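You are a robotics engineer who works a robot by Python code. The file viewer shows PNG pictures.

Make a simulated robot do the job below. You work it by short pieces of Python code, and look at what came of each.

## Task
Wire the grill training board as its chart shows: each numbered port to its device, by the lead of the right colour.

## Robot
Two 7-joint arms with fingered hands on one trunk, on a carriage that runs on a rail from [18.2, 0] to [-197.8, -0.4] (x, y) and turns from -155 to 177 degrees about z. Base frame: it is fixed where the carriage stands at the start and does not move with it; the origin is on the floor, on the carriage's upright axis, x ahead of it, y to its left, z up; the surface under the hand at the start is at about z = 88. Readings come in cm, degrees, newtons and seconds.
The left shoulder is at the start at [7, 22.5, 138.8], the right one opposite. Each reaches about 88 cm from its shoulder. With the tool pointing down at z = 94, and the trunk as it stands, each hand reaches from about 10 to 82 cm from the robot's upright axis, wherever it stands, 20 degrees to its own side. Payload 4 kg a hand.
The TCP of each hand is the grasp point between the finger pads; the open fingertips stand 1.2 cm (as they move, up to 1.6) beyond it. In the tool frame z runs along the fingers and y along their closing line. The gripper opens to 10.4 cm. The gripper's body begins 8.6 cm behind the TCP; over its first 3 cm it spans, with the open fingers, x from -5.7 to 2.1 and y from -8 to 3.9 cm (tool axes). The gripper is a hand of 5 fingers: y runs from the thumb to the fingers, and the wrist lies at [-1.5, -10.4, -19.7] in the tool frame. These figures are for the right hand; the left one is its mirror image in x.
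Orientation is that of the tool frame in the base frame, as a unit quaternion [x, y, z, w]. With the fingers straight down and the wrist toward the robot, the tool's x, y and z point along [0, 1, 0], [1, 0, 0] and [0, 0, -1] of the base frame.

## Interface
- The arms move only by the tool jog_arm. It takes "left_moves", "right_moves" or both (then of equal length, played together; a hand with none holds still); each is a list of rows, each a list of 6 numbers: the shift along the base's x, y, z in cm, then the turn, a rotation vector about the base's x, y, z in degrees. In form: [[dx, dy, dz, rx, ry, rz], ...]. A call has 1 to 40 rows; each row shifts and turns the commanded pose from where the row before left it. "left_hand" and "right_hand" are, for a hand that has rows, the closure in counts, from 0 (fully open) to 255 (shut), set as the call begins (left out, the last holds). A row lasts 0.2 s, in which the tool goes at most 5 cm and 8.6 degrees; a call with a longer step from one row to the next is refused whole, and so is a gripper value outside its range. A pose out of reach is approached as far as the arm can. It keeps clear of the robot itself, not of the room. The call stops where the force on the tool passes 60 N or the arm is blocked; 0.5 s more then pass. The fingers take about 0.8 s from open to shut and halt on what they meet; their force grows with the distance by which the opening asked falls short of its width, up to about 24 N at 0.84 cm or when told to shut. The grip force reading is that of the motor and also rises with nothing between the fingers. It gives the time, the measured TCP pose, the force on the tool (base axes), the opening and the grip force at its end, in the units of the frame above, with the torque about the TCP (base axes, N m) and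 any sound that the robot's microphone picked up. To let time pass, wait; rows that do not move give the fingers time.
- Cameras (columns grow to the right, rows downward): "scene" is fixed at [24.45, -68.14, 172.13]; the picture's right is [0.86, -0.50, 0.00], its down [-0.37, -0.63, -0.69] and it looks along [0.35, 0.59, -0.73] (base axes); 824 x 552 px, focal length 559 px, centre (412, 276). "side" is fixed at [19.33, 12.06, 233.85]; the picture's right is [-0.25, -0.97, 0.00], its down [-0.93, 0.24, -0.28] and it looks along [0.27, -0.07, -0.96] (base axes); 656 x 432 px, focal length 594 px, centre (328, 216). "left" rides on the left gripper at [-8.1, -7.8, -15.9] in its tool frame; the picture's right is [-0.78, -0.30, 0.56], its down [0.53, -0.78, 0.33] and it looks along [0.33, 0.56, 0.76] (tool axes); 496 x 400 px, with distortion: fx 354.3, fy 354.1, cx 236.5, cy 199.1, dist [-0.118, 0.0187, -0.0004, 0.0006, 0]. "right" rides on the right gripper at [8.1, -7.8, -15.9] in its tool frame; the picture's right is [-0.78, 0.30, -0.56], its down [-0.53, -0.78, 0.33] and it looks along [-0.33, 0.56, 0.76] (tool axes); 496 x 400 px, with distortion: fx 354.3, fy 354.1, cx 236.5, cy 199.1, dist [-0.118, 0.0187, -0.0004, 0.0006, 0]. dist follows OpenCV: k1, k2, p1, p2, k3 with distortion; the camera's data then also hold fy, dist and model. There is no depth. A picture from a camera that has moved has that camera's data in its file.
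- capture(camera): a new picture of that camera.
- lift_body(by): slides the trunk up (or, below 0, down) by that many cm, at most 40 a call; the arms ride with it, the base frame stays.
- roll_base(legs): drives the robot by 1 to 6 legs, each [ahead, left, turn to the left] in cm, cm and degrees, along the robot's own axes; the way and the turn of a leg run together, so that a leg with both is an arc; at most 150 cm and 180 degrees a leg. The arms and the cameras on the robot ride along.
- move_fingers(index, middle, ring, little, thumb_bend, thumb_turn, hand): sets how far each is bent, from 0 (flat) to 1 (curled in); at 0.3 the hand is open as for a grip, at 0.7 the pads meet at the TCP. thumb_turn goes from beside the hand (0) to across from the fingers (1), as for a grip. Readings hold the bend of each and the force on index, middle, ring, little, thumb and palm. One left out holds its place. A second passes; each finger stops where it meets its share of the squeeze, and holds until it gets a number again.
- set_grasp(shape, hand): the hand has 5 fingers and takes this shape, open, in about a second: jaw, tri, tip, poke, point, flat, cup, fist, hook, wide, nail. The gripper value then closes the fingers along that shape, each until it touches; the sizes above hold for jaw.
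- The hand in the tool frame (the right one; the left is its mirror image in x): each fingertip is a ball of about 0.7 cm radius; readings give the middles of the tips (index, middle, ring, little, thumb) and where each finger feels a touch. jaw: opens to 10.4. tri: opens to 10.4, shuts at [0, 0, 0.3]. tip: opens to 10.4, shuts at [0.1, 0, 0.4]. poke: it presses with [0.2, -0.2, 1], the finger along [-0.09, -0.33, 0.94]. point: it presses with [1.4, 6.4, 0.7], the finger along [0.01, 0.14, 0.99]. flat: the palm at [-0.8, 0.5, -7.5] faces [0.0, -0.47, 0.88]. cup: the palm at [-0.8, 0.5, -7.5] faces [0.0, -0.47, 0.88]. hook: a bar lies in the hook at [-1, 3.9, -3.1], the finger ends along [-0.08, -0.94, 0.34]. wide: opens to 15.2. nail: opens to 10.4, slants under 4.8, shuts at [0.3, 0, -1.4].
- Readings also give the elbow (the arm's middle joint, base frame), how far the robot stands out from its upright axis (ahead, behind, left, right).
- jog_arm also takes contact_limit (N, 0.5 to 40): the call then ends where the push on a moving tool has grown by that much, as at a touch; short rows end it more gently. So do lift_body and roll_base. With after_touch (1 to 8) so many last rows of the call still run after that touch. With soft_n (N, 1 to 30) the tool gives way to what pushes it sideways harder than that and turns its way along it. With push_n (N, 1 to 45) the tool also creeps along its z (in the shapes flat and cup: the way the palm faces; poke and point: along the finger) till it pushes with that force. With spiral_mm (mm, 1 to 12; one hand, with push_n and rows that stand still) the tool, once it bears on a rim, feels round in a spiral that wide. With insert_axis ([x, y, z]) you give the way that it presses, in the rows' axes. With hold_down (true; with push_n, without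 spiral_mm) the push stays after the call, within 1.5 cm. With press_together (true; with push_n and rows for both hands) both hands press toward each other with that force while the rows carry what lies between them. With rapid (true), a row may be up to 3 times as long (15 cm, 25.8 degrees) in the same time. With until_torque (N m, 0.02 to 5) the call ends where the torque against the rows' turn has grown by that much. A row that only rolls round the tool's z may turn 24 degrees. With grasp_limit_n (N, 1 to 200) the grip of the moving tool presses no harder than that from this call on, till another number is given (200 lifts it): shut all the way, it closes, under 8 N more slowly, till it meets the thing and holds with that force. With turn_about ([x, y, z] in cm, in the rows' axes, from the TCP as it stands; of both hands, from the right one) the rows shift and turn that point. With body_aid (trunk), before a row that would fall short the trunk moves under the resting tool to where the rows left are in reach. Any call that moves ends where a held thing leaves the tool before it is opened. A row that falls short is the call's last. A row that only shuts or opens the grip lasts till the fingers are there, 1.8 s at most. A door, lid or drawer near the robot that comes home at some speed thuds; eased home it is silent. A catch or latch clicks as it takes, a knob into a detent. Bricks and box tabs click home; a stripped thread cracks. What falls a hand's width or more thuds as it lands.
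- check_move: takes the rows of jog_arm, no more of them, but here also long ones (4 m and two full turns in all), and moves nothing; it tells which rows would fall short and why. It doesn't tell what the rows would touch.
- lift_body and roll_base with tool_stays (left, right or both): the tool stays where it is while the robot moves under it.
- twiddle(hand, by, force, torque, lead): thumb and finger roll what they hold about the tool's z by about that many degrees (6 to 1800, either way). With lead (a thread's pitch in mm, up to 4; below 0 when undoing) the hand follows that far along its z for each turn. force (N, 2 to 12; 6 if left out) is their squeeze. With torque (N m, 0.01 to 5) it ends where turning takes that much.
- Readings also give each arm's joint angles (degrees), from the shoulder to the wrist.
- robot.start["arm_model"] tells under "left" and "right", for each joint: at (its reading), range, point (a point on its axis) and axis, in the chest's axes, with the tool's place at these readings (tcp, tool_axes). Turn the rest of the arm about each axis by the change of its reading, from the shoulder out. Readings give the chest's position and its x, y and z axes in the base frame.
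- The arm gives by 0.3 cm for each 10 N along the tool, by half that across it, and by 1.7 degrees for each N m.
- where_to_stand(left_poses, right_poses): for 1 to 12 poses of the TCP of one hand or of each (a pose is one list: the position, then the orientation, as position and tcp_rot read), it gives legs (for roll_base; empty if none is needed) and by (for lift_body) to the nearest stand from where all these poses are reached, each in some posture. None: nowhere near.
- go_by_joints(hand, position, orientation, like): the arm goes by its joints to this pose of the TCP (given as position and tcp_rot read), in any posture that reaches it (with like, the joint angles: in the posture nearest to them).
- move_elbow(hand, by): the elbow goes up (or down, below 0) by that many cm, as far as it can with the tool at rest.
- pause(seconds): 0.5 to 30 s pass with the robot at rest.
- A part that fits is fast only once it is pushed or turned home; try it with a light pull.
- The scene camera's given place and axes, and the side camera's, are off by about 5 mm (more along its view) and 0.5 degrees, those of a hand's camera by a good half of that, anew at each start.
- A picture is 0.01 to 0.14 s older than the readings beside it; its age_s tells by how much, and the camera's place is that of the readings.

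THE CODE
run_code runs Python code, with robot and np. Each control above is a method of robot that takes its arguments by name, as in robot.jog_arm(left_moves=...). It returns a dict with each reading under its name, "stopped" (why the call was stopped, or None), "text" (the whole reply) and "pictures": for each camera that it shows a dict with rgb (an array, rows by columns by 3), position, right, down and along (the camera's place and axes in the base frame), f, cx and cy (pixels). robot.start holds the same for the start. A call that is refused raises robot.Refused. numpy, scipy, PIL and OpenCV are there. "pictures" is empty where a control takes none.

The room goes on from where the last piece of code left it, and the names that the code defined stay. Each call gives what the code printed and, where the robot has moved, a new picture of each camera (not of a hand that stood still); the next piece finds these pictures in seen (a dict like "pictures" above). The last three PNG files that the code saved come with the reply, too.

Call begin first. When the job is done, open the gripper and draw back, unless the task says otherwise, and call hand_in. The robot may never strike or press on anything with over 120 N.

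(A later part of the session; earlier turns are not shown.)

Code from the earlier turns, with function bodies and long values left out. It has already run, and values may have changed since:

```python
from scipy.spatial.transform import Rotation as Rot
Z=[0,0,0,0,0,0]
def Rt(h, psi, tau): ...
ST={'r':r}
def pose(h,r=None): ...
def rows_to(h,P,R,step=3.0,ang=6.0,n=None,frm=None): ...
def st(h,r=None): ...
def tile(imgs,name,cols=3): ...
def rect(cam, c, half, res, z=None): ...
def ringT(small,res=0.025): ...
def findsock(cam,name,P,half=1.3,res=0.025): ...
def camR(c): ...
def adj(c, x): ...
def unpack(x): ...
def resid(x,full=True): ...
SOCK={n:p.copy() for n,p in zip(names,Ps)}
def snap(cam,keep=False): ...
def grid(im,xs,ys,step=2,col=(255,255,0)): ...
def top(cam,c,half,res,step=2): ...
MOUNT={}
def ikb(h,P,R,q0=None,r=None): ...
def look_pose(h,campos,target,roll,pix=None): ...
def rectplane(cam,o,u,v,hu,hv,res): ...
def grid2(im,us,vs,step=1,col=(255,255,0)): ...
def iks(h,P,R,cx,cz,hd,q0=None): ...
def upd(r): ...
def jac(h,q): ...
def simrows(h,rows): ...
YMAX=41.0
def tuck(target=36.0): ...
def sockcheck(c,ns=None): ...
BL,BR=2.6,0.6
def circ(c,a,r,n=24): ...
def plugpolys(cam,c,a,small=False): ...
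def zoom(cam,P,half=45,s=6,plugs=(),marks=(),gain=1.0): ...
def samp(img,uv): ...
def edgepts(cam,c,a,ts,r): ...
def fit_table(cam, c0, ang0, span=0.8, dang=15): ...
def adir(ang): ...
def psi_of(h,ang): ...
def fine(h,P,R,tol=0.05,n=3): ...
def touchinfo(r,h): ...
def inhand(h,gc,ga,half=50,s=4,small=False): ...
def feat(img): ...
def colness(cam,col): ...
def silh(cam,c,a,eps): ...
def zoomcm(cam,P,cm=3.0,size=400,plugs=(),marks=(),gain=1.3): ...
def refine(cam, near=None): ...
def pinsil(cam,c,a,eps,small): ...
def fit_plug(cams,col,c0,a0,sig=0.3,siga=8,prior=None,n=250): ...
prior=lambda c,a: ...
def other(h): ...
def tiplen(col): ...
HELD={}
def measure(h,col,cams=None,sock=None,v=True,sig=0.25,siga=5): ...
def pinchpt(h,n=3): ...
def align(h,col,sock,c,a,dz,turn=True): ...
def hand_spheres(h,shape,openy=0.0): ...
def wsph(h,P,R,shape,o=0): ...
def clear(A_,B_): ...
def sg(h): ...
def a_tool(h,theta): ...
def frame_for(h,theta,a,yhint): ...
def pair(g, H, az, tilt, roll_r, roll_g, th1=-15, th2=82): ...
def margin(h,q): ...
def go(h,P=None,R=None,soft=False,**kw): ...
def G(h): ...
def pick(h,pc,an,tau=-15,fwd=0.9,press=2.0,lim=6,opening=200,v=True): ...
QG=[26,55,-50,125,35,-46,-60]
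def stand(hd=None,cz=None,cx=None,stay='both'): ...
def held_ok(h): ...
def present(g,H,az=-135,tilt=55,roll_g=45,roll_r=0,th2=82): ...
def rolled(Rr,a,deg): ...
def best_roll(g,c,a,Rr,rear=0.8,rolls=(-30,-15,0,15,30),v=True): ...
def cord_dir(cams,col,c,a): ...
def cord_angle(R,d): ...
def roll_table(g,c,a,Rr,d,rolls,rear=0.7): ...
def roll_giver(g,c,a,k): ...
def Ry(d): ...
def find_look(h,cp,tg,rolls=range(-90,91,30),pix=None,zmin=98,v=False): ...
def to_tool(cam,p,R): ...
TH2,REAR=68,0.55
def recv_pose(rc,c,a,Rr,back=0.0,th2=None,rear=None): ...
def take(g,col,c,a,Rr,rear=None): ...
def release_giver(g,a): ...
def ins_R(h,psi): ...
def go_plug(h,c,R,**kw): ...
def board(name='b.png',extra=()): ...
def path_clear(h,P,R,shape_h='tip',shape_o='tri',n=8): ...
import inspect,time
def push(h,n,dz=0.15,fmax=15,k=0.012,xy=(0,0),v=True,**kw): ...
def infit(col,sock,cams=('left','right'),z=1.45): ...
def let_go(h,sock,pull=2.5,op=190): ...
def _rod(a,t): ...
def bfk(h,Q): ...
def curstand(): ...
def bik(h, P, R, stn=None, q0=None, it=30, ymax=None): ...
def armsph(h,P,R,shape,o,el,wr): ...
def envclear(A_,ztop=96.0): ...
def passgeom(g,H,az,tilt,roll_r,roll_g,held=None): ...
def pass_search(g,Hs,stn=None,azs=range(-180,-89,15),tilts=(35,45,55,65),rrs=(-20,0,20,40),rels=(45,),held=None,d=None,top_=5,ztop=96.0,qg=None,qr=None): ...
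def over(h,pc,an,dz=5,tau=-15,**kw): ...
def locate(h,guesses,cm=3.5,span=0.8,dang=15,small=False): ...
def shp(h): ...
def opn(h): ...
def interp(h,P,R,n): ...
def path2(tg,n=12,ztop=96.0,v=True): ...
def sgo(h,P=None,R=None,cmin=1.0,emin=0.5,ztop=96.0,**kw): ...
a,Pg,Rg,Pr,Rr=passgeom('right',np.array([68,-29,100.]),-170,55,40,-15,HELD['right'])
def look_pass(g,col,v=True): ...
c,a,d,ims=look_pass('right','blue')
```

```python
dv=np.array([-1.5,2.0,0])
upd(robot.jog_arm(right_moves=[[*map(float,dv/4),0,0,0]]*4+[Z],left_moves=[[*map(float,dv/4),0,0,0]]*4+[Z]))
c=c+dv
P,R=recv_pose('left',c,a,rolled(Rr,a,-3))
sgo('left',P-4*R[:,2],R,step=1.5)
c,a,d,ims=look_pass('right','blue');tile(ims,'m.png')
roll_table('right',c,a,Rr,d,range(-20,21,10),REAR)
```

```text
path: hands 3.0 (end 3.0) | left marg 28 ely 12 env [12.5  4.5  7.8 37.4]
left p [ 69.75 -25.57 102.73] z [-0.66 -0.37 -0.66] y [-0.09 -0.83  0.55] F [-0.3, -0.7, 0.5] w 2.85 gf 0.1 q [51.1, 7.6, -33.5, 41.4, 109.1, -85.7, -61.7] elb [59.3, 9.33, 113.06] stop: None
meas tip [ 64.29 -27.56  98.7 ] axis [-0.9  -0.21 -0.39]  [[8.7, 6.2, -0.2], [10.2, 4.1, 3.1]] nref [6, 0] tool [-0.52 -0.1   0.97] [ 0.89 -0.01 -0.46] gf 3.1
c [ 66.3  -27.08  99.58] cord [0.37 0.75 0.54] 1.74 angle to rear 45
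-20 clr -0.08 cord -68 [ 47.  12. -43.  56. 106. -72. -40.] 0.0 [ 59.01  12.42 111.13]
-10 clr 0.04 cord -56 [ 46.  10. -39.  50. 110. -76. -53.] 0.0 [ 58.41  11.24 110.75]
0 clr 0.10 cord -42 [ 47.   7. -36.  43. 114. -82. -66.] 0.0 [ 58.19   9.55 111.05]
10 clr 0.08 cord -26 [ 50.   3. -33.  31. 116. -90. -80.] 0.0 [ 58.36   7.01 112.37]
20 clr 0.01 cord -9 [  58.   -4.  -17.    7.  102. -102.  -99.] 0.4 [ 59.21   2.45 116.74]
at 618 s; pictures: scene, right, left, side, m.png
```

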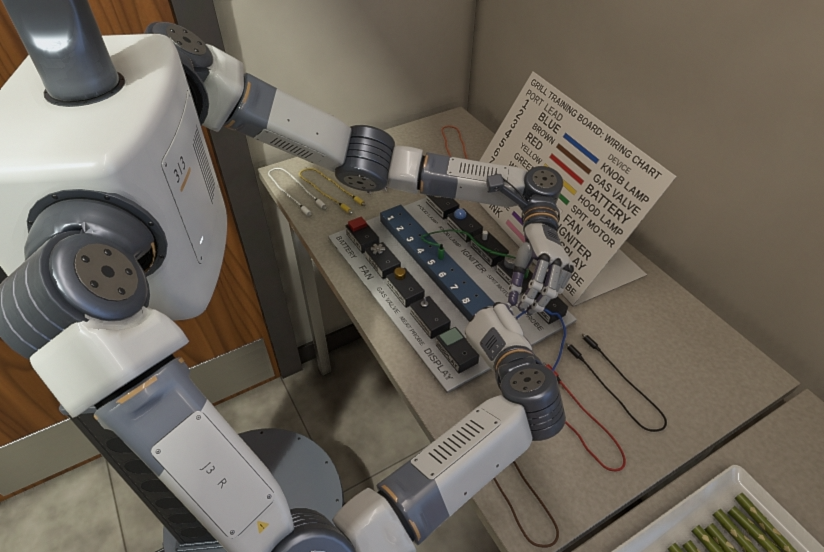

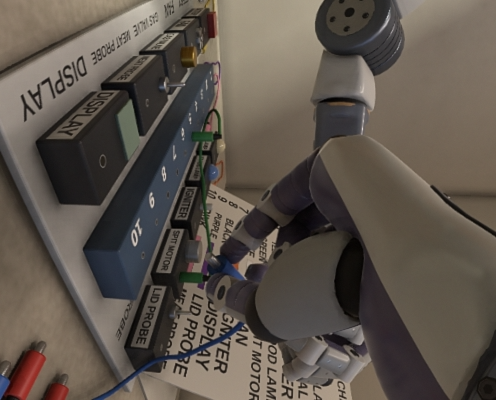

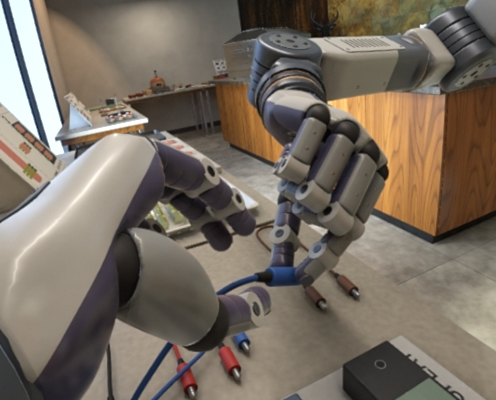

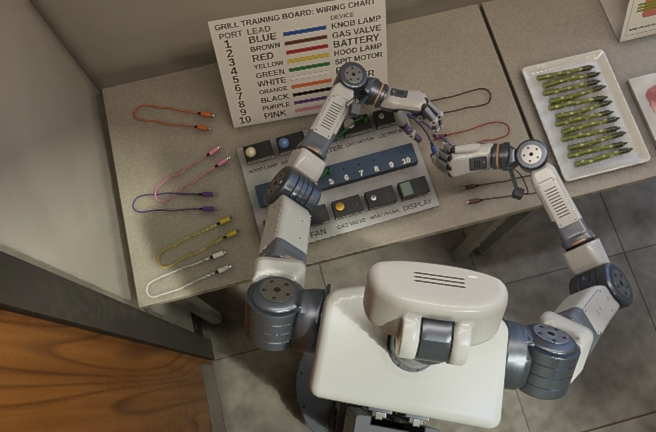

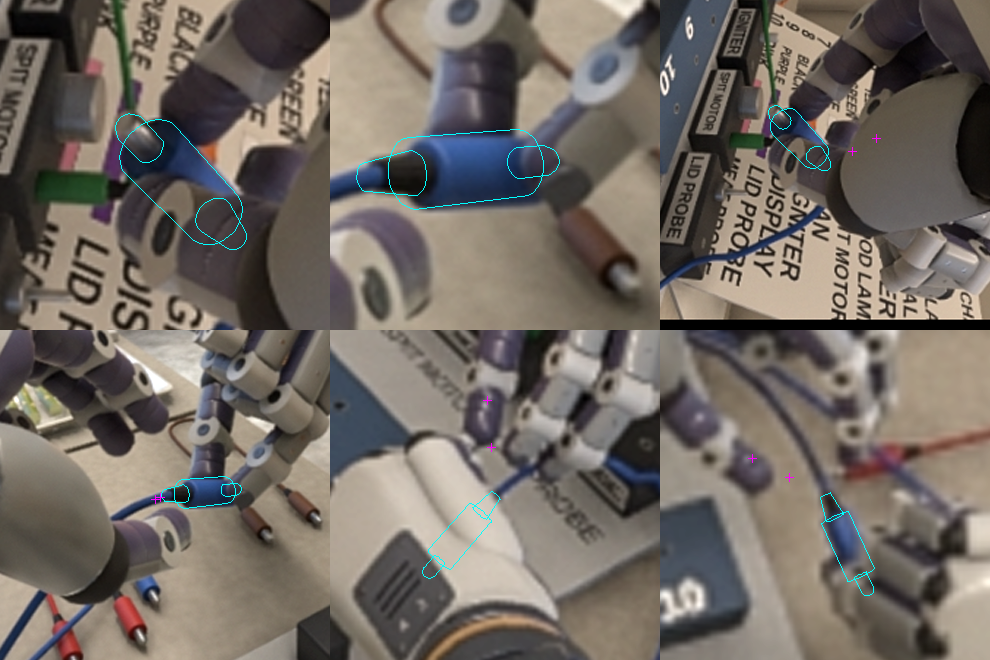

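```python
ok,ims=take('right','blue',c,a,Rr);print(ok);tile(ims,'m.png')
```

```text
clr 0.10
closed [3.7, 4.0, 0.0, 0.0, 7.3, 0.0] [[-0.62, 0.46, 0.77], [0.59, 0.28, 0.29], None, None, [0.05, -0.8, 0.38]] giver [2.9, 0.1, 0.1, 0.0, 5.2, 0.0]
True
at 626 s; pictures: scene, left, side, m.png
```

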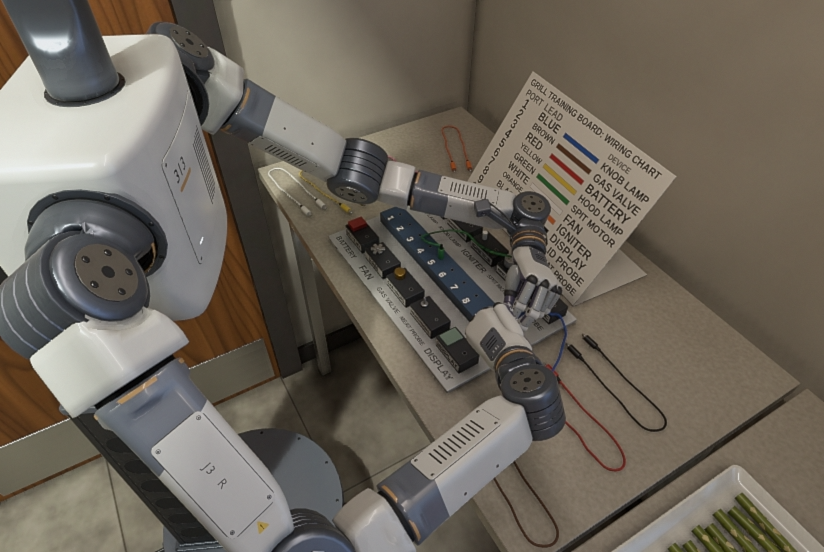

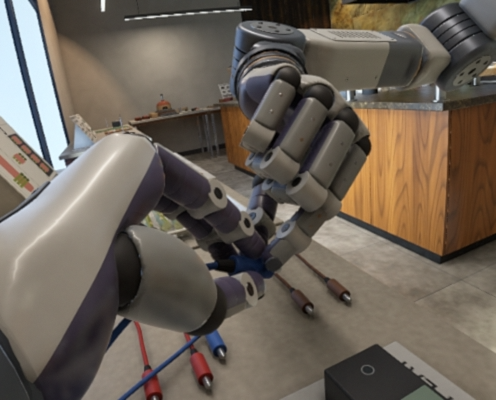

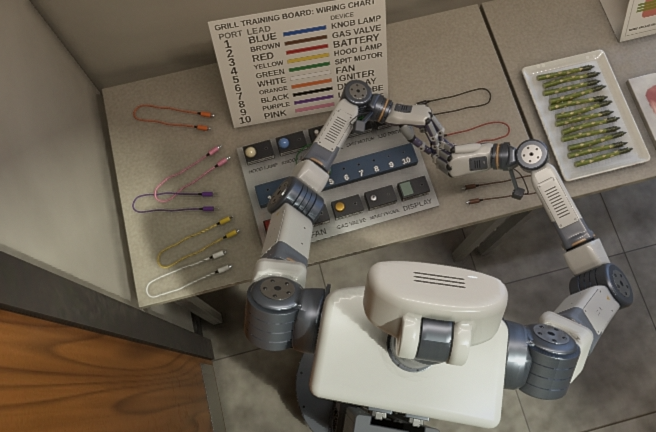

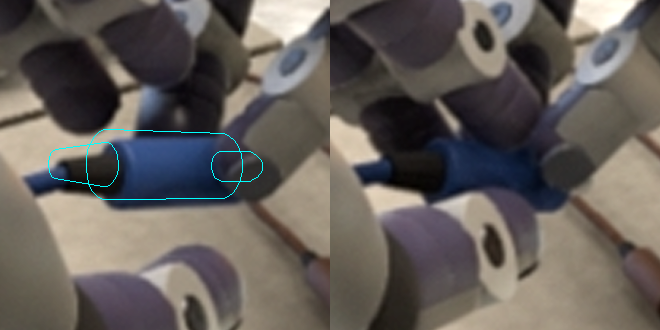

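```python
release_giver('right',a)
c,a,tip,ims=measure('left','blue',['left','right'])
tile(ims+[top(snap('left'),(68,-34,88.6),(10,10),0.05,2),top(snap('side'),(68,-34,88.6),(10,10),0.05,2)],'m.png',2)
```

```text
released 6.2 [3.1, 4.2, 0.2, 0.1, 6.8, 0.1] [[-0.49, 0.32, 0.58], [0.59, 0.32, 0.38], None, None, [0.0, -0.66, 0.35]]
held 5.7 [3.2, 4.2, 0.0, 0.0, 6.8, 0.1] [[-0.53, 0.29, 0.62], [0.61, 0.29, 0.38], None, None, [0.06, -0.71, 0.43]]
meas tip [ 64.43 -27.48  98.4 ] axis [-0.89 -0.21 -0.41]  [[9.0, 5.4, 1.7], [14.3, 8.2, 0.1]] nref [1, 5] tool [-0.2  -0.08  0.88] [-0.36 -0.02  0.93] gf 5.9
at 631 s; pictures: scene, right, side, m.png
```

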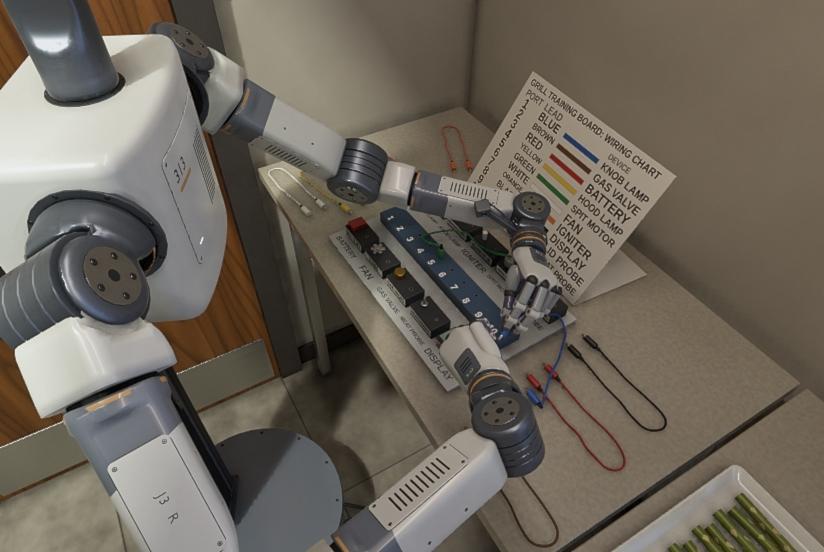

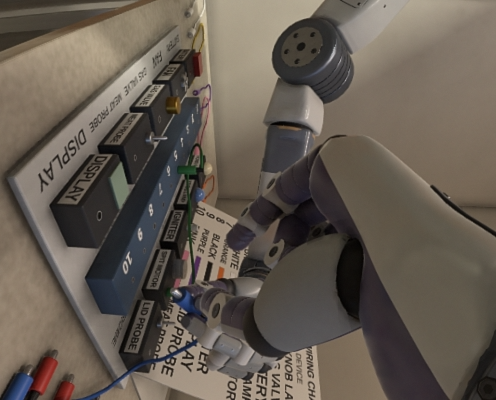

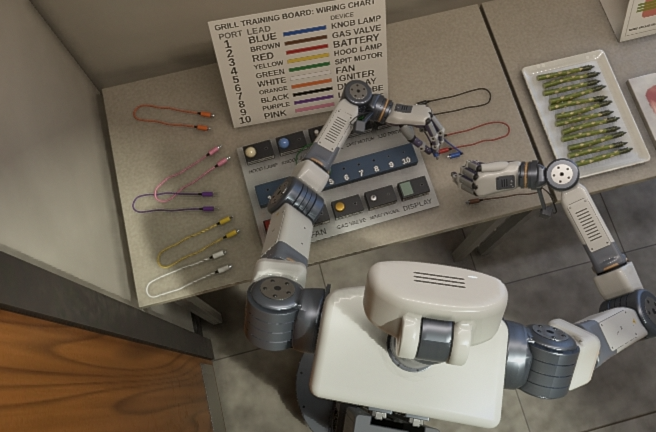

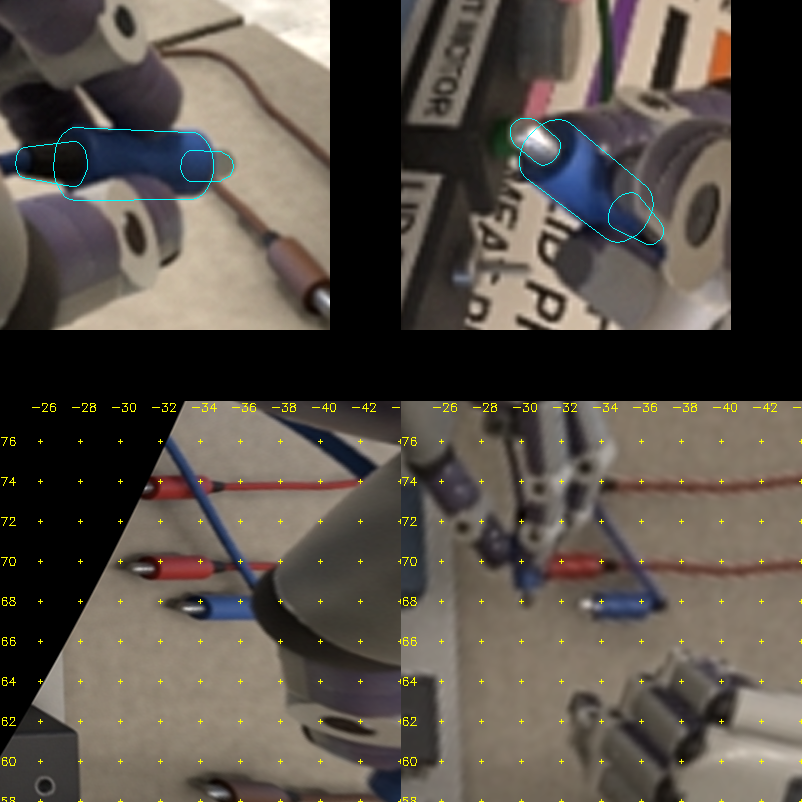

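```python
def pick_pose(h,pc,an,tau=-15,fwd=0.9):
    R=Rt(h,psi_of(h,an),tau);return np.array(pc)+adir(an)*fwd-R@G(h),R
def both_clear(h,P,R,sh,o,Po,Ro,sho='tri',oo=0):
    a_=bik(h,P,R,q0=QG);b_=bik(other(h),Po,Ro)
    A_=armsph(h,P,R,sh,o,a_['el'][0],a_['wr'][0]);B_=armsph(other(h),Po,Ro,sho,oo,b_['el'][0],b_['wr'][0])
    gc,ga=HELD[other(h)];tip=Po+Ro@(gc+ga*1.7);B_=(np.r_[B_[0],[tip]],np.r_[B_[1],0.7])
    return clear(A_,B_),b_['marg'][0],b_['err'][0],min(envclear(B_))
Pp,Rp=pick_pose('right',[67,-35.2,88.6],90);pl,Rl=pose('left')
for dv in[(0,0,0),(0,3,0),(2,3,0),(3,2,0),(0,5,0),(4,0,0),(4,3,0),(2,5,2),(0,7,2)]:
    print(dv,[np.round(both_clear('right',Pp+[0,0,dz],Rp,'tip',0.8,pl+dv,Rl),1) for dz in(0,4)])
```

```text
(0, 0, 0) [array([ 0.5, 28.9,  0. ,  2.2]), array([ 0.7, 28.9,  0. ,  2.2])]
(0, 3, 0) [array([ 3.4, 31.1,  0. ,  1.9]), array([ 3.4, 31.1,  0. ,  1.9])]
(2, 3, 0) [array([ 3.9, 28.3,  0. ,  1.9]), array([ 3.6, 28.3,  0. ,  1.9])]
(3, 2, 0) [array([ 3.3, 26.9,  0. ,  1.9]), array([ 2.8, 26.9,  0. ,  1.9])]
(0, 5, 0) [array([ 4.5, 30.5,  0. ,  1.9]), array([ 5.3, 30.5,  0. ,  1.9])]
(4, 0, 0) [array([1.6, 5. , 0.1, 2.2]), array([1.5, 5. , 0.1, 2.2])]
(4, 3, 0) [array([ 4.5, 25. ,  0. ,  1.9]), array([ 4.1, 25. ,  0. ,  1.9])]
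(2, 5, 2) [array([ 5.4, 28.6,  0. ,  3.9]), array([ 5.8, 28.6,  0. ,  3.9])]
(0, 7, 2) [array([ 3.7, 30.4,  0. ,  3.9]), array([ 5.5, 30.4,  0. ,  3.9])]
at 631 s; pictures: none, as the robot has not moved
```

```python
sgo('left',pl+[-0.5,3.5,0],None,step=1)
sgo('right',[64,-39,102],Rp,right_hand=207)
sgo('right',Pp+[0,-1,5],Rp)
L,ims=locate('right',[(67.7,-35.2,90),(69.7,-32.6,90)],cm=5);tile(ims,'m.png')
```

```text
path: hands 7.1 (end 7.9) | left marg 29 ely 13 env [10.2  2.2  7.9 36.3]
left p [ 66.6  -23.24  99.81] z [-0.67 -0.42 -0.62] y [-0.07 -0.79  0.61] F [1.0, 0.2, -0.9] w 0.21 gf 5.4 q [41.9, 11.5, -32.8, 51.6, 112.3, -83.3, -63.3] elb [57.03, 12.81, 109.1] stop: None
path: hands 7.6 (end 10.6) | right marg 28 ely -47 env [12.9  7.3 28.6 78.4]
right p [ 64.03 -39.1  102.1 ] z [ 0.   -0.26 -0.97] y [1. 0. 0.] F [0.5, 0.2, 0.6] w 2.09 gf 0.1 q [38.6, 31.8, -42.6, 107.6, 24.8, -82.0, 16.6] elb [25.48, -46.88, 110.56] stop: None
path: hands 4.8 (end 4.8) | right marg 33 ely -44 env [ 5.1  6.5 21.  76.7]
right p [ 67.09 -35.03  94.09] z [-0.01 -0.26 -0.96] y [ 1.   -0.   -0.01] F [0.0, -0.7, -0.6] w 2.09 gf 0.0 q [35.5, 23.6, -48.3, 96.4, 14.9, -74.0, 19.5] elb [27.2, -42.54, 108.04] stop: None
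plug [ 67.83 -35.01  88.6 ] 90.2 275
plug [ 69.67 -32.57  88.6 ] 90.7 311
at 638 s; pictures: scene, right, left, side, m.png
```

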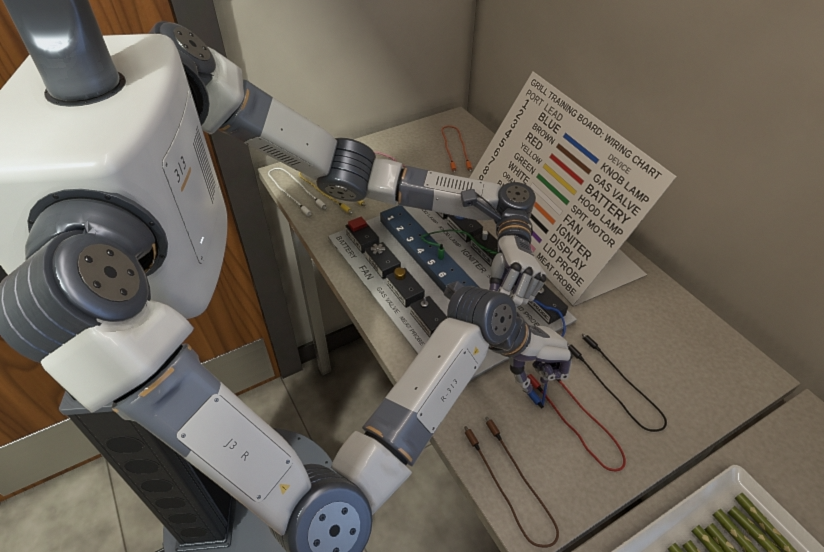

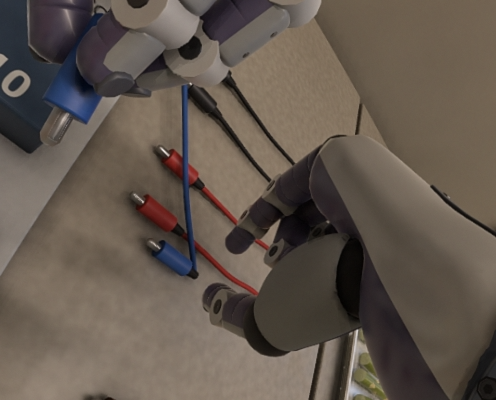

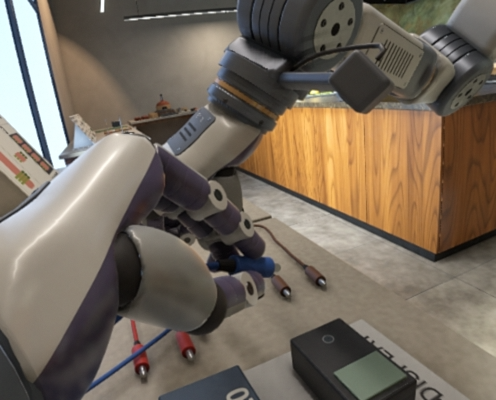

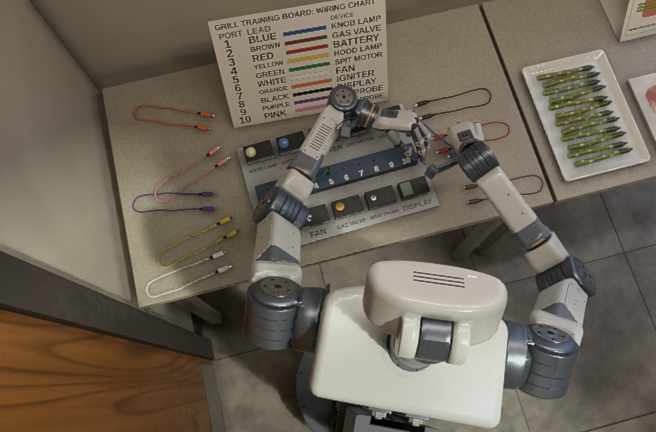

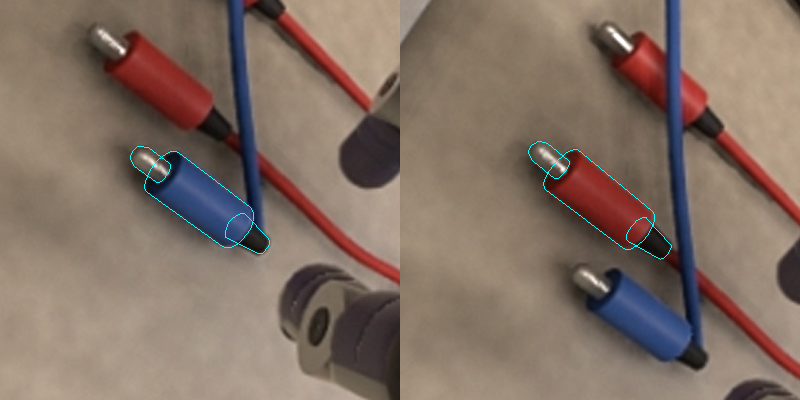

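```python
go('right',[67.5,-35.0,91.5],Rp,step=1.5);fine('right',np.array([67.5,-35.0,90.6]),Rp)
r=upd(robot.jog_arm(right_moves=[[0,0,-0.25,0,0,0]]*3+[Z]*2,contact_limit=3));print(pose('right')[0],touchinfo(r,'right'))
r=upd(robot.jog_arm(right_moves=[[-0.3,0,-0.05,0,0,0]]*4+[[-0.3,0,0,0,0,0]]*5+[Z]*2,contact_limit=4));print(pose('right')[0],touchinfo(r,'right'))
go('right',pose('right')[0]+[0.3,0,3.5],Rp,step=1)
L,ims=locate('right',[(65.3,-35.0,90),(69.7,-32.6,90)],cm=5,span=1.2,dang=25);tile(ims,'m.png')
```

```text
right p [ 67.67 -34.95  91.51] z [ 0.   -0.26 -0.97] y [ 1.  0. -0.] F [-0.2, 0.2, -0.6] w 2.09 gf 0.0 q [34.2, 22.7, -48.9, 92.6, 13.9, -69.5, 19.2] elb [27.07, -41.76, 107.27] stop: None
[ 67.47 -34.9   89.74] {'right_mean force': [0.37, -0.32, -0.05], 'right_finger forces': [0.1, 0.0, 0.0, 0.0, 0.0, 0.1]}
[ 64.65 -35.05  89.69] {'right_mean force': [0.26, 0.04, 1.59], 'right_finger forces': [1.1, 0.0, 0.0, 0.0, 0.0, 0.1], 'right_touch': [[0.08, 1.11, 0.78], None, None, None, None]}
right p [ 65.14 -34.92  93.06] z [ 0.   -0.26 -0.97] y [1. 0. 0.] F [-0.8, -0.8, -0.2] w 2.02 gf 0.1 q [32.5, 26.3, -48.5, 100.1, 14.4, -72.9, 20.6] elb [25.05, -43.06, 107.47] stop: None
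plug [ 65.75 -34.95  88.6 ] 94.1 282
plug [ 69.66 -32.49  88.6 ] 90.7 322
at 646 s; pictures: scene, right, side, m.png
```

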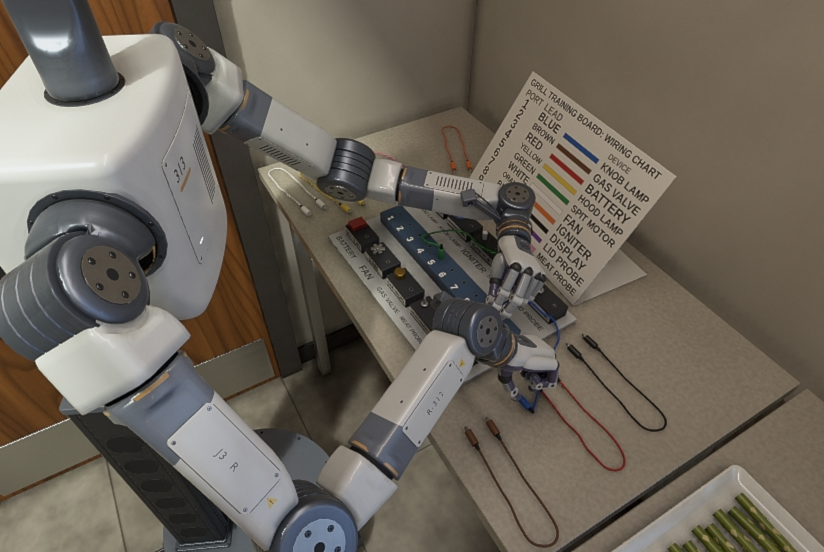

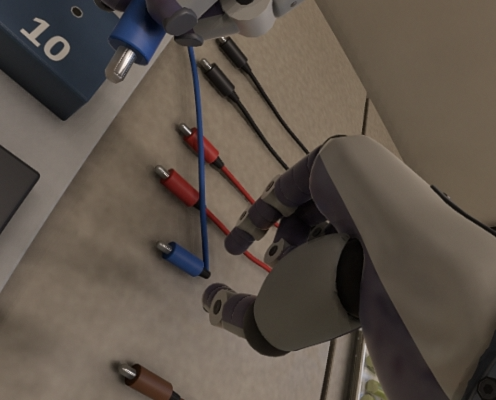

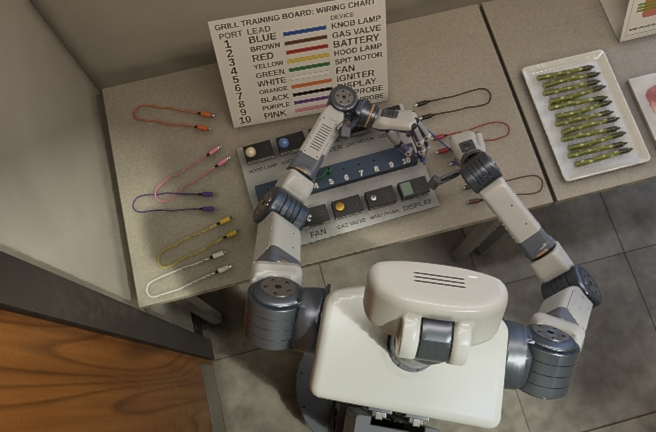

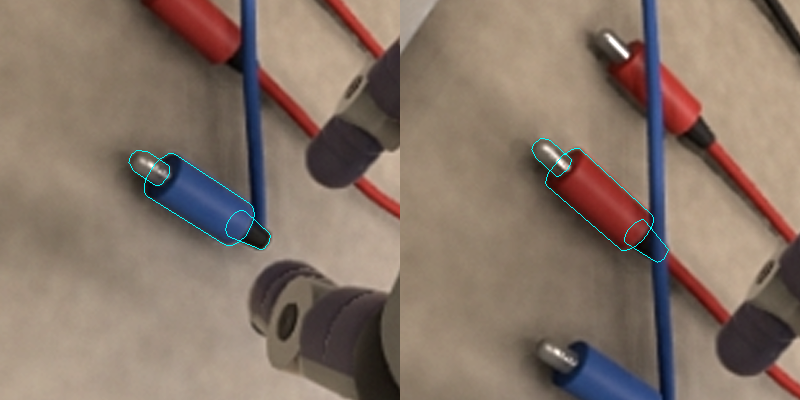

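```python
r=pick('right',*L[0],lim=4,opening=207)
def ins_pose(h,col,sock,psi,dz):
    R=ins_R(h,psi);return SOCK[sock]+[0,0,dz+tiplen(col)]-R@HELD[h][0],R
for sock in('knob','p1'):
  for hd in(-25,-15,-5):
    for psi in(0,20):
        P,R=ins_pose('left','blue',sock,psi,0.5);o=bik('left',P,R,(17.6,133,hd),[39,19,-63,107,1,-90,49],it=50)
        print(sock,hd,psi,o['q'][0].round(),o['marg'].round(),o['el'][0].round(),np.round(envclear(armsph('left',P,R,'tri',0,o['el'][0],o['wr'][0]),92),1))
```

```text
down at [ 65.67 -33.78  89.18] err [-0.1   0.11  0.  ] {'right_mean force': [-0.38, -0.07, 2.59], 'right_finger forces': [2.4, 0.0, 0.0, 0.0, 0.7, 0.0], 'right_touch': [[0.28, 1.7, 1.17], None, None, None, [0.39, -2.23, 1.22]]}
shut 0.19 4.0 {'right_mean force': [1.37, 0.16, 3.74], 'right_finger forces': [7.8, 0.0, 0.0, 0.1, 3.9, 0.0], 'right_touch': [[0.2, 0.95, 1.04], None, None, None, [0.02, -0.74, 0.55]]}
lifted 0.23 3.4 {'right_mean force': [-0.12, 0.15, 0.35], 'right_finger forces': [3.9, 0.1, 0.0, 0.0, 4.0, 0.1], 'right_touch': [[0.15, 0.51, 0.62], None, None, None, [0.22, -0.75, 0.58]]} (array([-0.85, -0.15,  0.94]), array([ 0.96, -0.  , -0.27]))
knob -25 0 [ 39.  38. -52. 100.   9. -99.  58.] [16.] [ 58.  28. 112.] [ 6.3  2.3  7.4 21.5]
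knob -25 20 [ 37.  46. -53. 106.  13. -84.  47.] [31.] [ 58.  32. 114.] [ 6.3  2.3  7.8 17.1]
knob -15 0 [ 44.  24. -56.  91.   5. -96.  53.] [19.] [ 55.  26. 111.] [ 6.3  2.3  7.4 22.9]
knob -15 20 [ 43.  32. -59.  98.  11. -83.  41.] [32.] [ 55.  31. 112.] [ 6.3  2.3  7.8 18.3]
knob -5 0 [ 49.  12. -61.  80.   4. -92.  49.] [23.] [ 53.  25. 112.] [ 6.3  2.3  7.4 24.3]
knob -5 20 [ 48.  19. -63.  88.  11. -79.  36.] [36.] [ 52.  29. 112.] [ 6.3  2.3  7.8 19.8]
p1 -25 0 [  16.   57.  -44.  128.    8. -101.   68.] [14.] [ 51.  40. 115.] [ 6.3  2.3 17.3  9.1]
p1 -25 20 [ 20.  70. -54. 132.  10. -81.  63.] [12.] [ 52.  44. 121.] [ 6.3  2.3 17.7  5.5]
p1 -15 0 [  26.   44.  -50.  121.    4. -102.   57.] [13.] [ 48.  39. 111.] [ 6.3  2.3 17.3  6.9]
p1 -15 20 [  8.  41. -30. 126.   2. -86.  30.] [18.] [ 41.  39. 107.] [ 6.3  2.3 17.7  6.2]
p1 -5 0 [  35.   34.  -60.  114.    4. -100.   53.] [15.] [ 46.  38. 110.] [ 6.3  2.3 17.3  7.9]
p1 -5 20 [ 21.  33. -43. 119.   3. -85.  27.] [25.] [ 40.  38. 106.] [ 6.3  2.3 17.7  7.2]
at 659 s; pictures: scene, right, side
```

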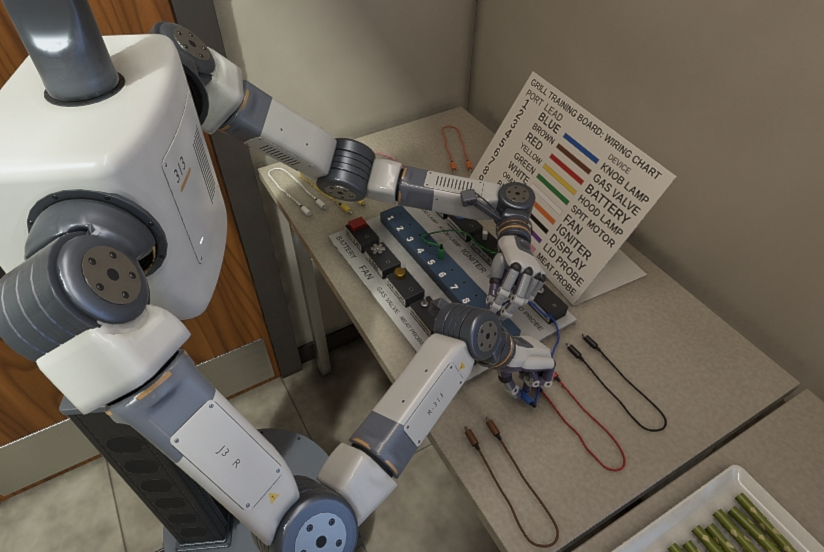

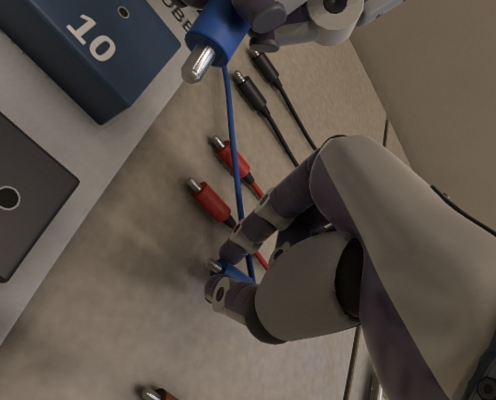

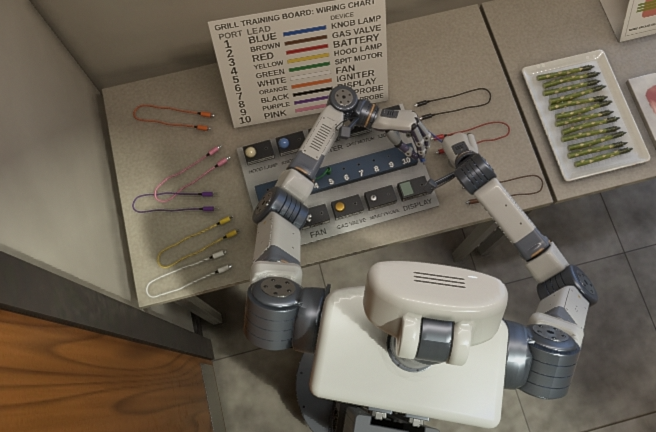

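```python
def go2(tg,step=2.0,ang=5.0,cmin=1.0,emin=0.5,ztop=96.0,**kw):
    tg={h:(pose(h)[0] if v[0] is None else np.array(v[0],float),pose(h)[1] if v[1] is None else v[1]) for h,v in tg.items()}
    cl,info=path2(tg,ztop=ztop)
    if cl[1:].min()<min(cmin,cl[0]-0.05): raise RuntimeError('hands too close %s'%cl.round(1))
    for h in tg:
        e=info[h][3]
        if (e[1:]<np.minimum(emin,e[0]-0.05)).any(): raise RuntimeError('env %s %s'%(h,e.min(1).round(1)))
    n=max(len(rows_to(h,*tg[h],5,8.5)) for h in tg)
    c=robot.check_move(**{h+'_moves':rows_to(h,*tg[h],n=n) for h in tg})
    if [x for x in c if 'fall short' in x and c[x]]: print(c['text']);raise RuntimeError('would fall short')
    n=max(len(rows_to(h,*tg[h],step,ang)) for h in tg);rows={h:rows_to(h,*tg[h],n=n) for h in tg}
    while n:
        def pick_n():
            y0=ST['r']['left_elbow'][1];m=0
            for k,s_ in enumerate(simrows('left',rows['left'][:min(n,6)])):
                if s_[1][1]+0.5*(k+1)>YMAX and s_[1][1]>y0-0.1: break
                m=k+1
            return m
        m=pick_n()
        if m==0:
            tuck();m=pick_n()
            if m==0: raise RuntimeError('left elbow too near the door')
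        r=upd(robot.jog_arm(**{h+'_moves':rows[h][:m] for h in tg},**kw));n-=m
        if r['stopped']: raise RuntimeError(r['stopped'])
        if r['left_elbow'][1]>YMAX: tuck()
    for h in tg: st(h)
go2({'left':(pose('left')[0]+[0,1,7],None),'right':(pose('right')[0]+[0,0,10],None)})
held_ok('left');held_ok('right')
RL=ins_R('left',15)
path2({'left':([72,-12,113],RL),'right':([68,-30,112],Rg)})
```

```text
path: hands 3.7 (end 4.4) | left marg 32 ely 15 env [10.2  2.2  8.4 33.9] | right marg 33 ely -43 env [ 2.1  4.1 20.5 75.9]
left p [ 66.68 -22.14 107.01] z [-0.67 -0.41 -0.62] y [-0.07 -0.79  0.61] F [0.2, 0.0, -0.5] w 0.06 gf 6.1 q [42.8, 16.2, -32.6, 64.9, 114.2, -81.3, -51.6] elb [58.35, 15.55, 109.83] stop: None
right p [ 65.59 -33.71 101.22] z [ 0.02 -0.27 -0.96] y [ 1.    0.07 -0.  ] F [-0.7, 0.6, -0.2] w 0.23 gf 3.1 q [39.5, 25.9, -46.7, 106.2, 21.5, -82.7, 16.9] elb [28.2, -44.4, 109.5] stop: None
left gf 5.6 touch [[-0.47, 0.21, 0.6], [0.66, 0.28, 0.27], None, None, [0.01, -0.73, 0.45]]
right gf 2.8 touch [[0.09, 0.54, 0.6], None, None, None, [0.16, -0.66, 0.57]]
path: hands 4.4 (end 6.8) | left marg -1 ely 27 env [14.6  6.6 11.8 22.4] | right marg 32 ely -45 env [12.1  8.7 25.1 75.8]
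at 661 s; pictures: scene, right, left, side
```

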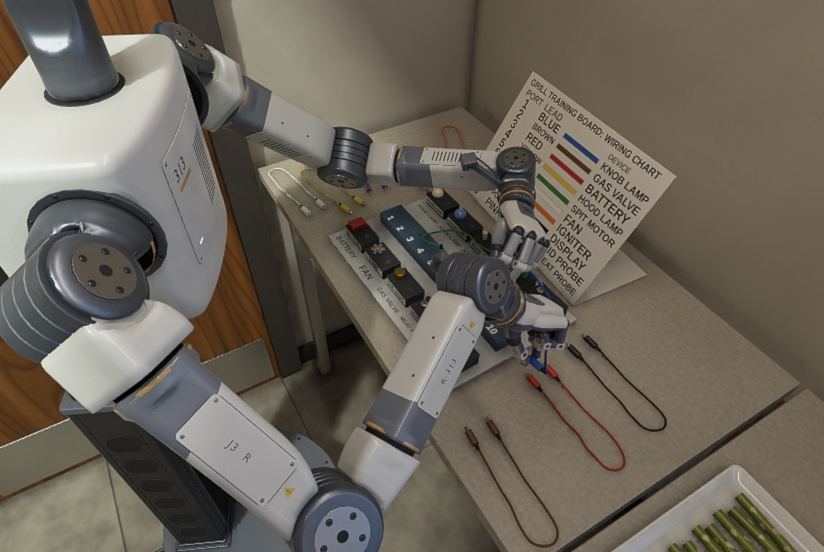

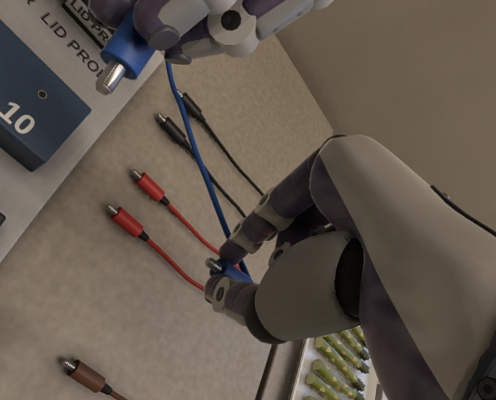

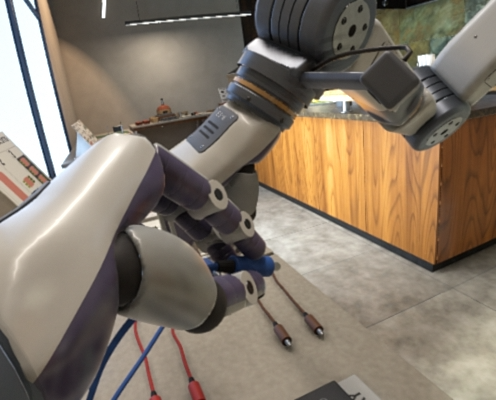

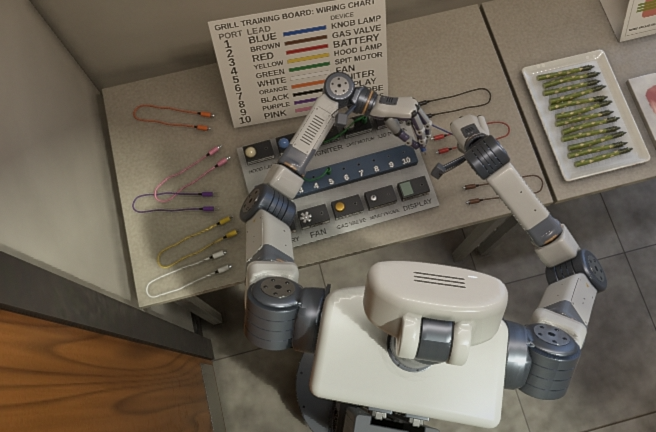

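```python
go2({'left':([68,-17,114],None),'right':([66,-32,113],Rg)})
held_ok('left');held_ok('right')
go2({'left':([72,0,114],None),'right':([70,-15,114],None)})
stand(hd=-12)
held_ok('left');held_ok('right')
```

```text
path: hands 4.4 (end 11.3) | left marg 30 ely 19 env [14.8  6.8 11.8 29.9] | right marg 32 ely -45 env [12.1  8.7 25.1 75.8]
left p [ 68.   -17.1  113.94] z [-0.67 -0.42 -0.62] y [-0.07 -0.79  0.61] F [0.3, -0.2, 0.3] w 0.13 gf 6.3 q [43.9, 23.3, -28.1, 74.8, 117.6, -84.3, -42.1] elb [59.56, 19.49, 111.36] stop: None
right p [ 66.29 -31.95 113.07] z [ 0.69  0.38 -0.62] y [-0.31  0.92  0.22] F [0.8, -0.2, -0.2] w 0.24 gf 2.9 q [48.2, 38.4, -40.0, 88.1, 116.3, -70.8, -116.7] elb [25.85, -50.59, 115.91] stop: None
left gf 6.1 touch [[-0.33, 0.32, 0.47], [0.56, 0.3, 0.31], None, None, [0.09, -0.7, 0.35]]
right gf 2.8 touch [[0.09, 0.41, 0.6], None, None, None, [0.21, -0.68, 0.52]]
path: hands 11.0 (end 11.3) | left marg 16 ely 29 env [16.3  8.3 10.6 19.6] | right marg 44 ely -44 env [22.7 16.2 26.7 68.4]
left p [ 72.02   0.24 113.92] z [-0.67 -0.42 -0.62] y [-0.07 -0.79  0.61] F [-0.1, -0.7, -1.0] w 0.12 gf 6.0 q [38.0, 39.1, -18.3, 72.8, 127.8, -99.5, -47.5] elb [58.6, 29.2, 113.14] stop: None
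right p [ 70.01 -15.14 114.03] z [ 0.69  0.38 -0.62] y [-0.31  0.93  0.22] F [-0.5, 0.1, 0.0] w 0.33 gf 3.0 q [52.9, 24.0, -51.9, 95.0, 100.3, -55.7, -98.4] elb [33.2, -45.45, 115.0] stop: None
stand [17.67, -0.1, -12.3] [17.52, 0.12, 132.88] elbows [57.37, 26.73, 114.76] [34.69, -48.61, 115.58]
left gf 5.9 touch [[-0.4, 0.31, 0.52], [0.68, 0.22, 0.33], None, None, [0.12, -0.63, 0.41]]
right gf 2.9 touch [[0.12, 0.5, 0.52], None, None, None, [0.09, -0.66, 0.51]]
at 674 s; pictures: scene, right, left, side
```

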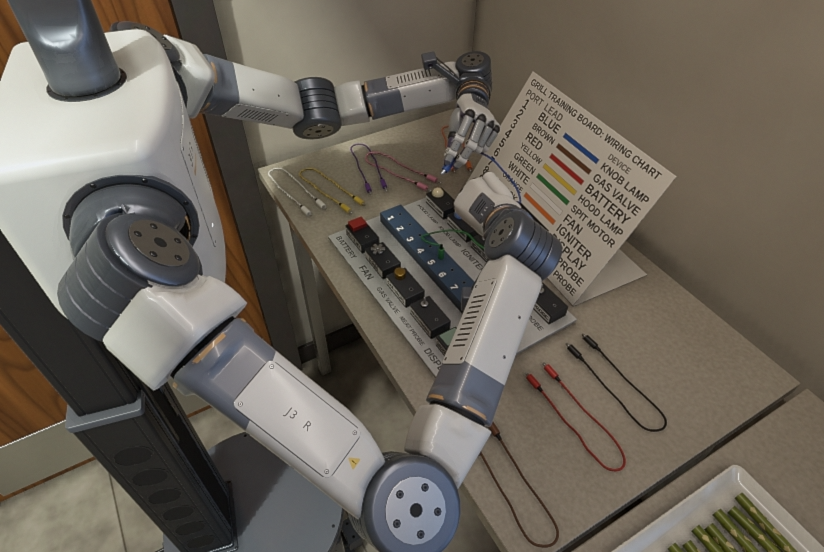

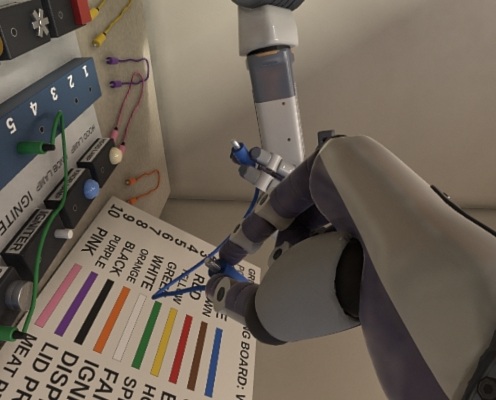

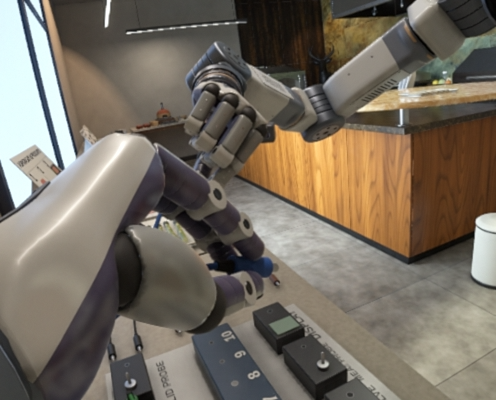

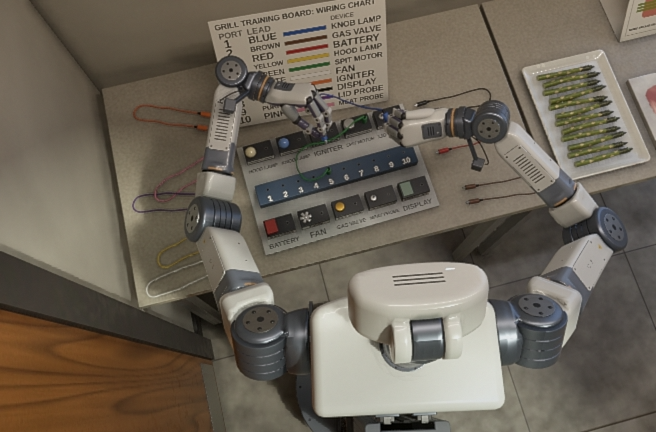

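```python
def seg_clear(A_,p,q):
    c,r=A_;d=q-p;t=np.clip((c-p)@d/(d@d),0,1);return (np.linalg.norm(c-(p+t[:,None]*d),axis=1)-r).min()
def plan_look(h,sock,Po,Ro,holding=True,zmin=101,maxsep=21,top_=3,stn=None,near=None,q0=None,azs=None):
    o=other(h);tg=SOCK[sock]+[0,0,0.8];s=sg(h)
    ob=bik(o,Po,Ro,stn,[39,19,-63,107,1,-90,49],it=40)
    B_=[armsph(o,Po+[0,0,dz],Ro,'tri',0.8,ob['el'][0]+[0,0,dz/2],ob['wr'][0]+[0,0,dz]) for dz in(-1.5,5)]
    co=Po+Ro@MOUNT[o][0]-tg;co/=np.linalg.norm(co);L=[]
    for az in (azs or range(-160,-49,15)):
        for el in(12,20,28,36):
            u=np.array([np.cos(np.radians(az))*np.cos(np.radians(el)),s*np.sin(np.radians(az))*np.cos(np.radians(el)),np.sin(np.radians(el))])
            for dist in(24,28,32,36):
                for roll in range(-120,121,30):
                    for pix in[(135,170),(90,260)]:
                        P,R=look_pose(h,tg+u*dist,tg,roll,pix=pix if h=='right' else (473-pix[0],pix[1]))
                        if P[2]<zmin or P[2]>116 or (holding and np.linalg.norm(P-(tg+[0,0,3]))>maxsep): continue
                        L.append((P,R,u,dist,az,el,roll))
    k=bik(h,[l[0] for l in L],[l[1] for l in L],stn,q0,it=40);out=[];Rn=pose(h)[1]
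    for i,l in enumerate(L):
        if k['err'][i]>0.1 or k['marg'][i]<12 or (h=='left' and k['el'][i][1]>39): continue
        A_=armsph(h,l[0],l[1],'tip',0.3,k['el'][i],k['wr'][i]);ec=min(envclear(A_));cl=min(clear(A_,b) for b in B_)
        if ec<2 or cl<3: continue
        oc=seg_clear((B_[0][0]+[0,0,1.5],B_[0][1]),tg+l[2]*0.8,tg+l[2]*l[3])
        sn=np.linalg.norm(np.cross(co,l[2]))
        cost=l[3]/sn/10+3*max(0,0.3-oc)+0.1*max(0,25-k['marg'][i])+0.012*np.degrees(Rot.from_matrix(l[1]@Rn.T).magnitude())+(0 if near is None else 0.15*np.linalg.norm(l[0]-near))
        out.append((cost,l[0],l[1],l[3:],sn,oc,ec,cl,k['q'][i]))
    out.sort(key=lambda x:x[0])
    for x in out[:top_]: print('%.1f'%x[0],x[1].round(1),x[3],'sin %.2f occ %.1f env %.1f clr %.1f'%x[4:8],x[8].round())
    return out
PL,RL=ins_pose('left','blue','knob',15,0.5)
t=time.time();lk=plan_look('right','knob',PL,RL,zmin=104,top_=6);print(time.time()-t)
```

```text
6.4 [ 82.  -11.9 104.3] (36, -100, 20, -90) sin 0.61 occ 1.8 env 7.2 clr 6.1 [  56.   11.  -40.   47.  106.  -81. -149.]
7.0 [ 78.2 -10.8 105.5] (36, -100, 20, -90) sin 0.61 occ 1.8 env 8.2 clr 3.5 [  60.    7.  -42.   36.  114.  -97. -150.]
7.1 [ 82.4 -10.3 106.2] (36, -100, 28, -90) sin 0.53 occ 1.7 env 9.1 clr 5.7 [  61.   11.  -48.   50.  105.  -79. -139.]
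7.5 [ 78.7  -9.  107.5] (36, -100, 28, -90) sin 0.53 occ 1.7 env 10.1 clr 3.2 [  64.    7.  -48.   41.  113.  -93. -141.]
8.0 [ 82.9  -8.4 107.9] (36, -100, 36, -90) sin 0.47 occ 1.5 env 10.8 clr 3.8 [  67.    9.  -54.   50.  102.  -78. -130.]
8.1 [ 84.8 -10.4 105.6] (36, -100, 36, -60) sin 0.47 occ 1.5 env 8.3 clr 5.6 [  71.    1.  -52.   26.  106.  -81. -116.]
0.919304609298706
at 674 s; pictures: none, as the robot has not moved
```

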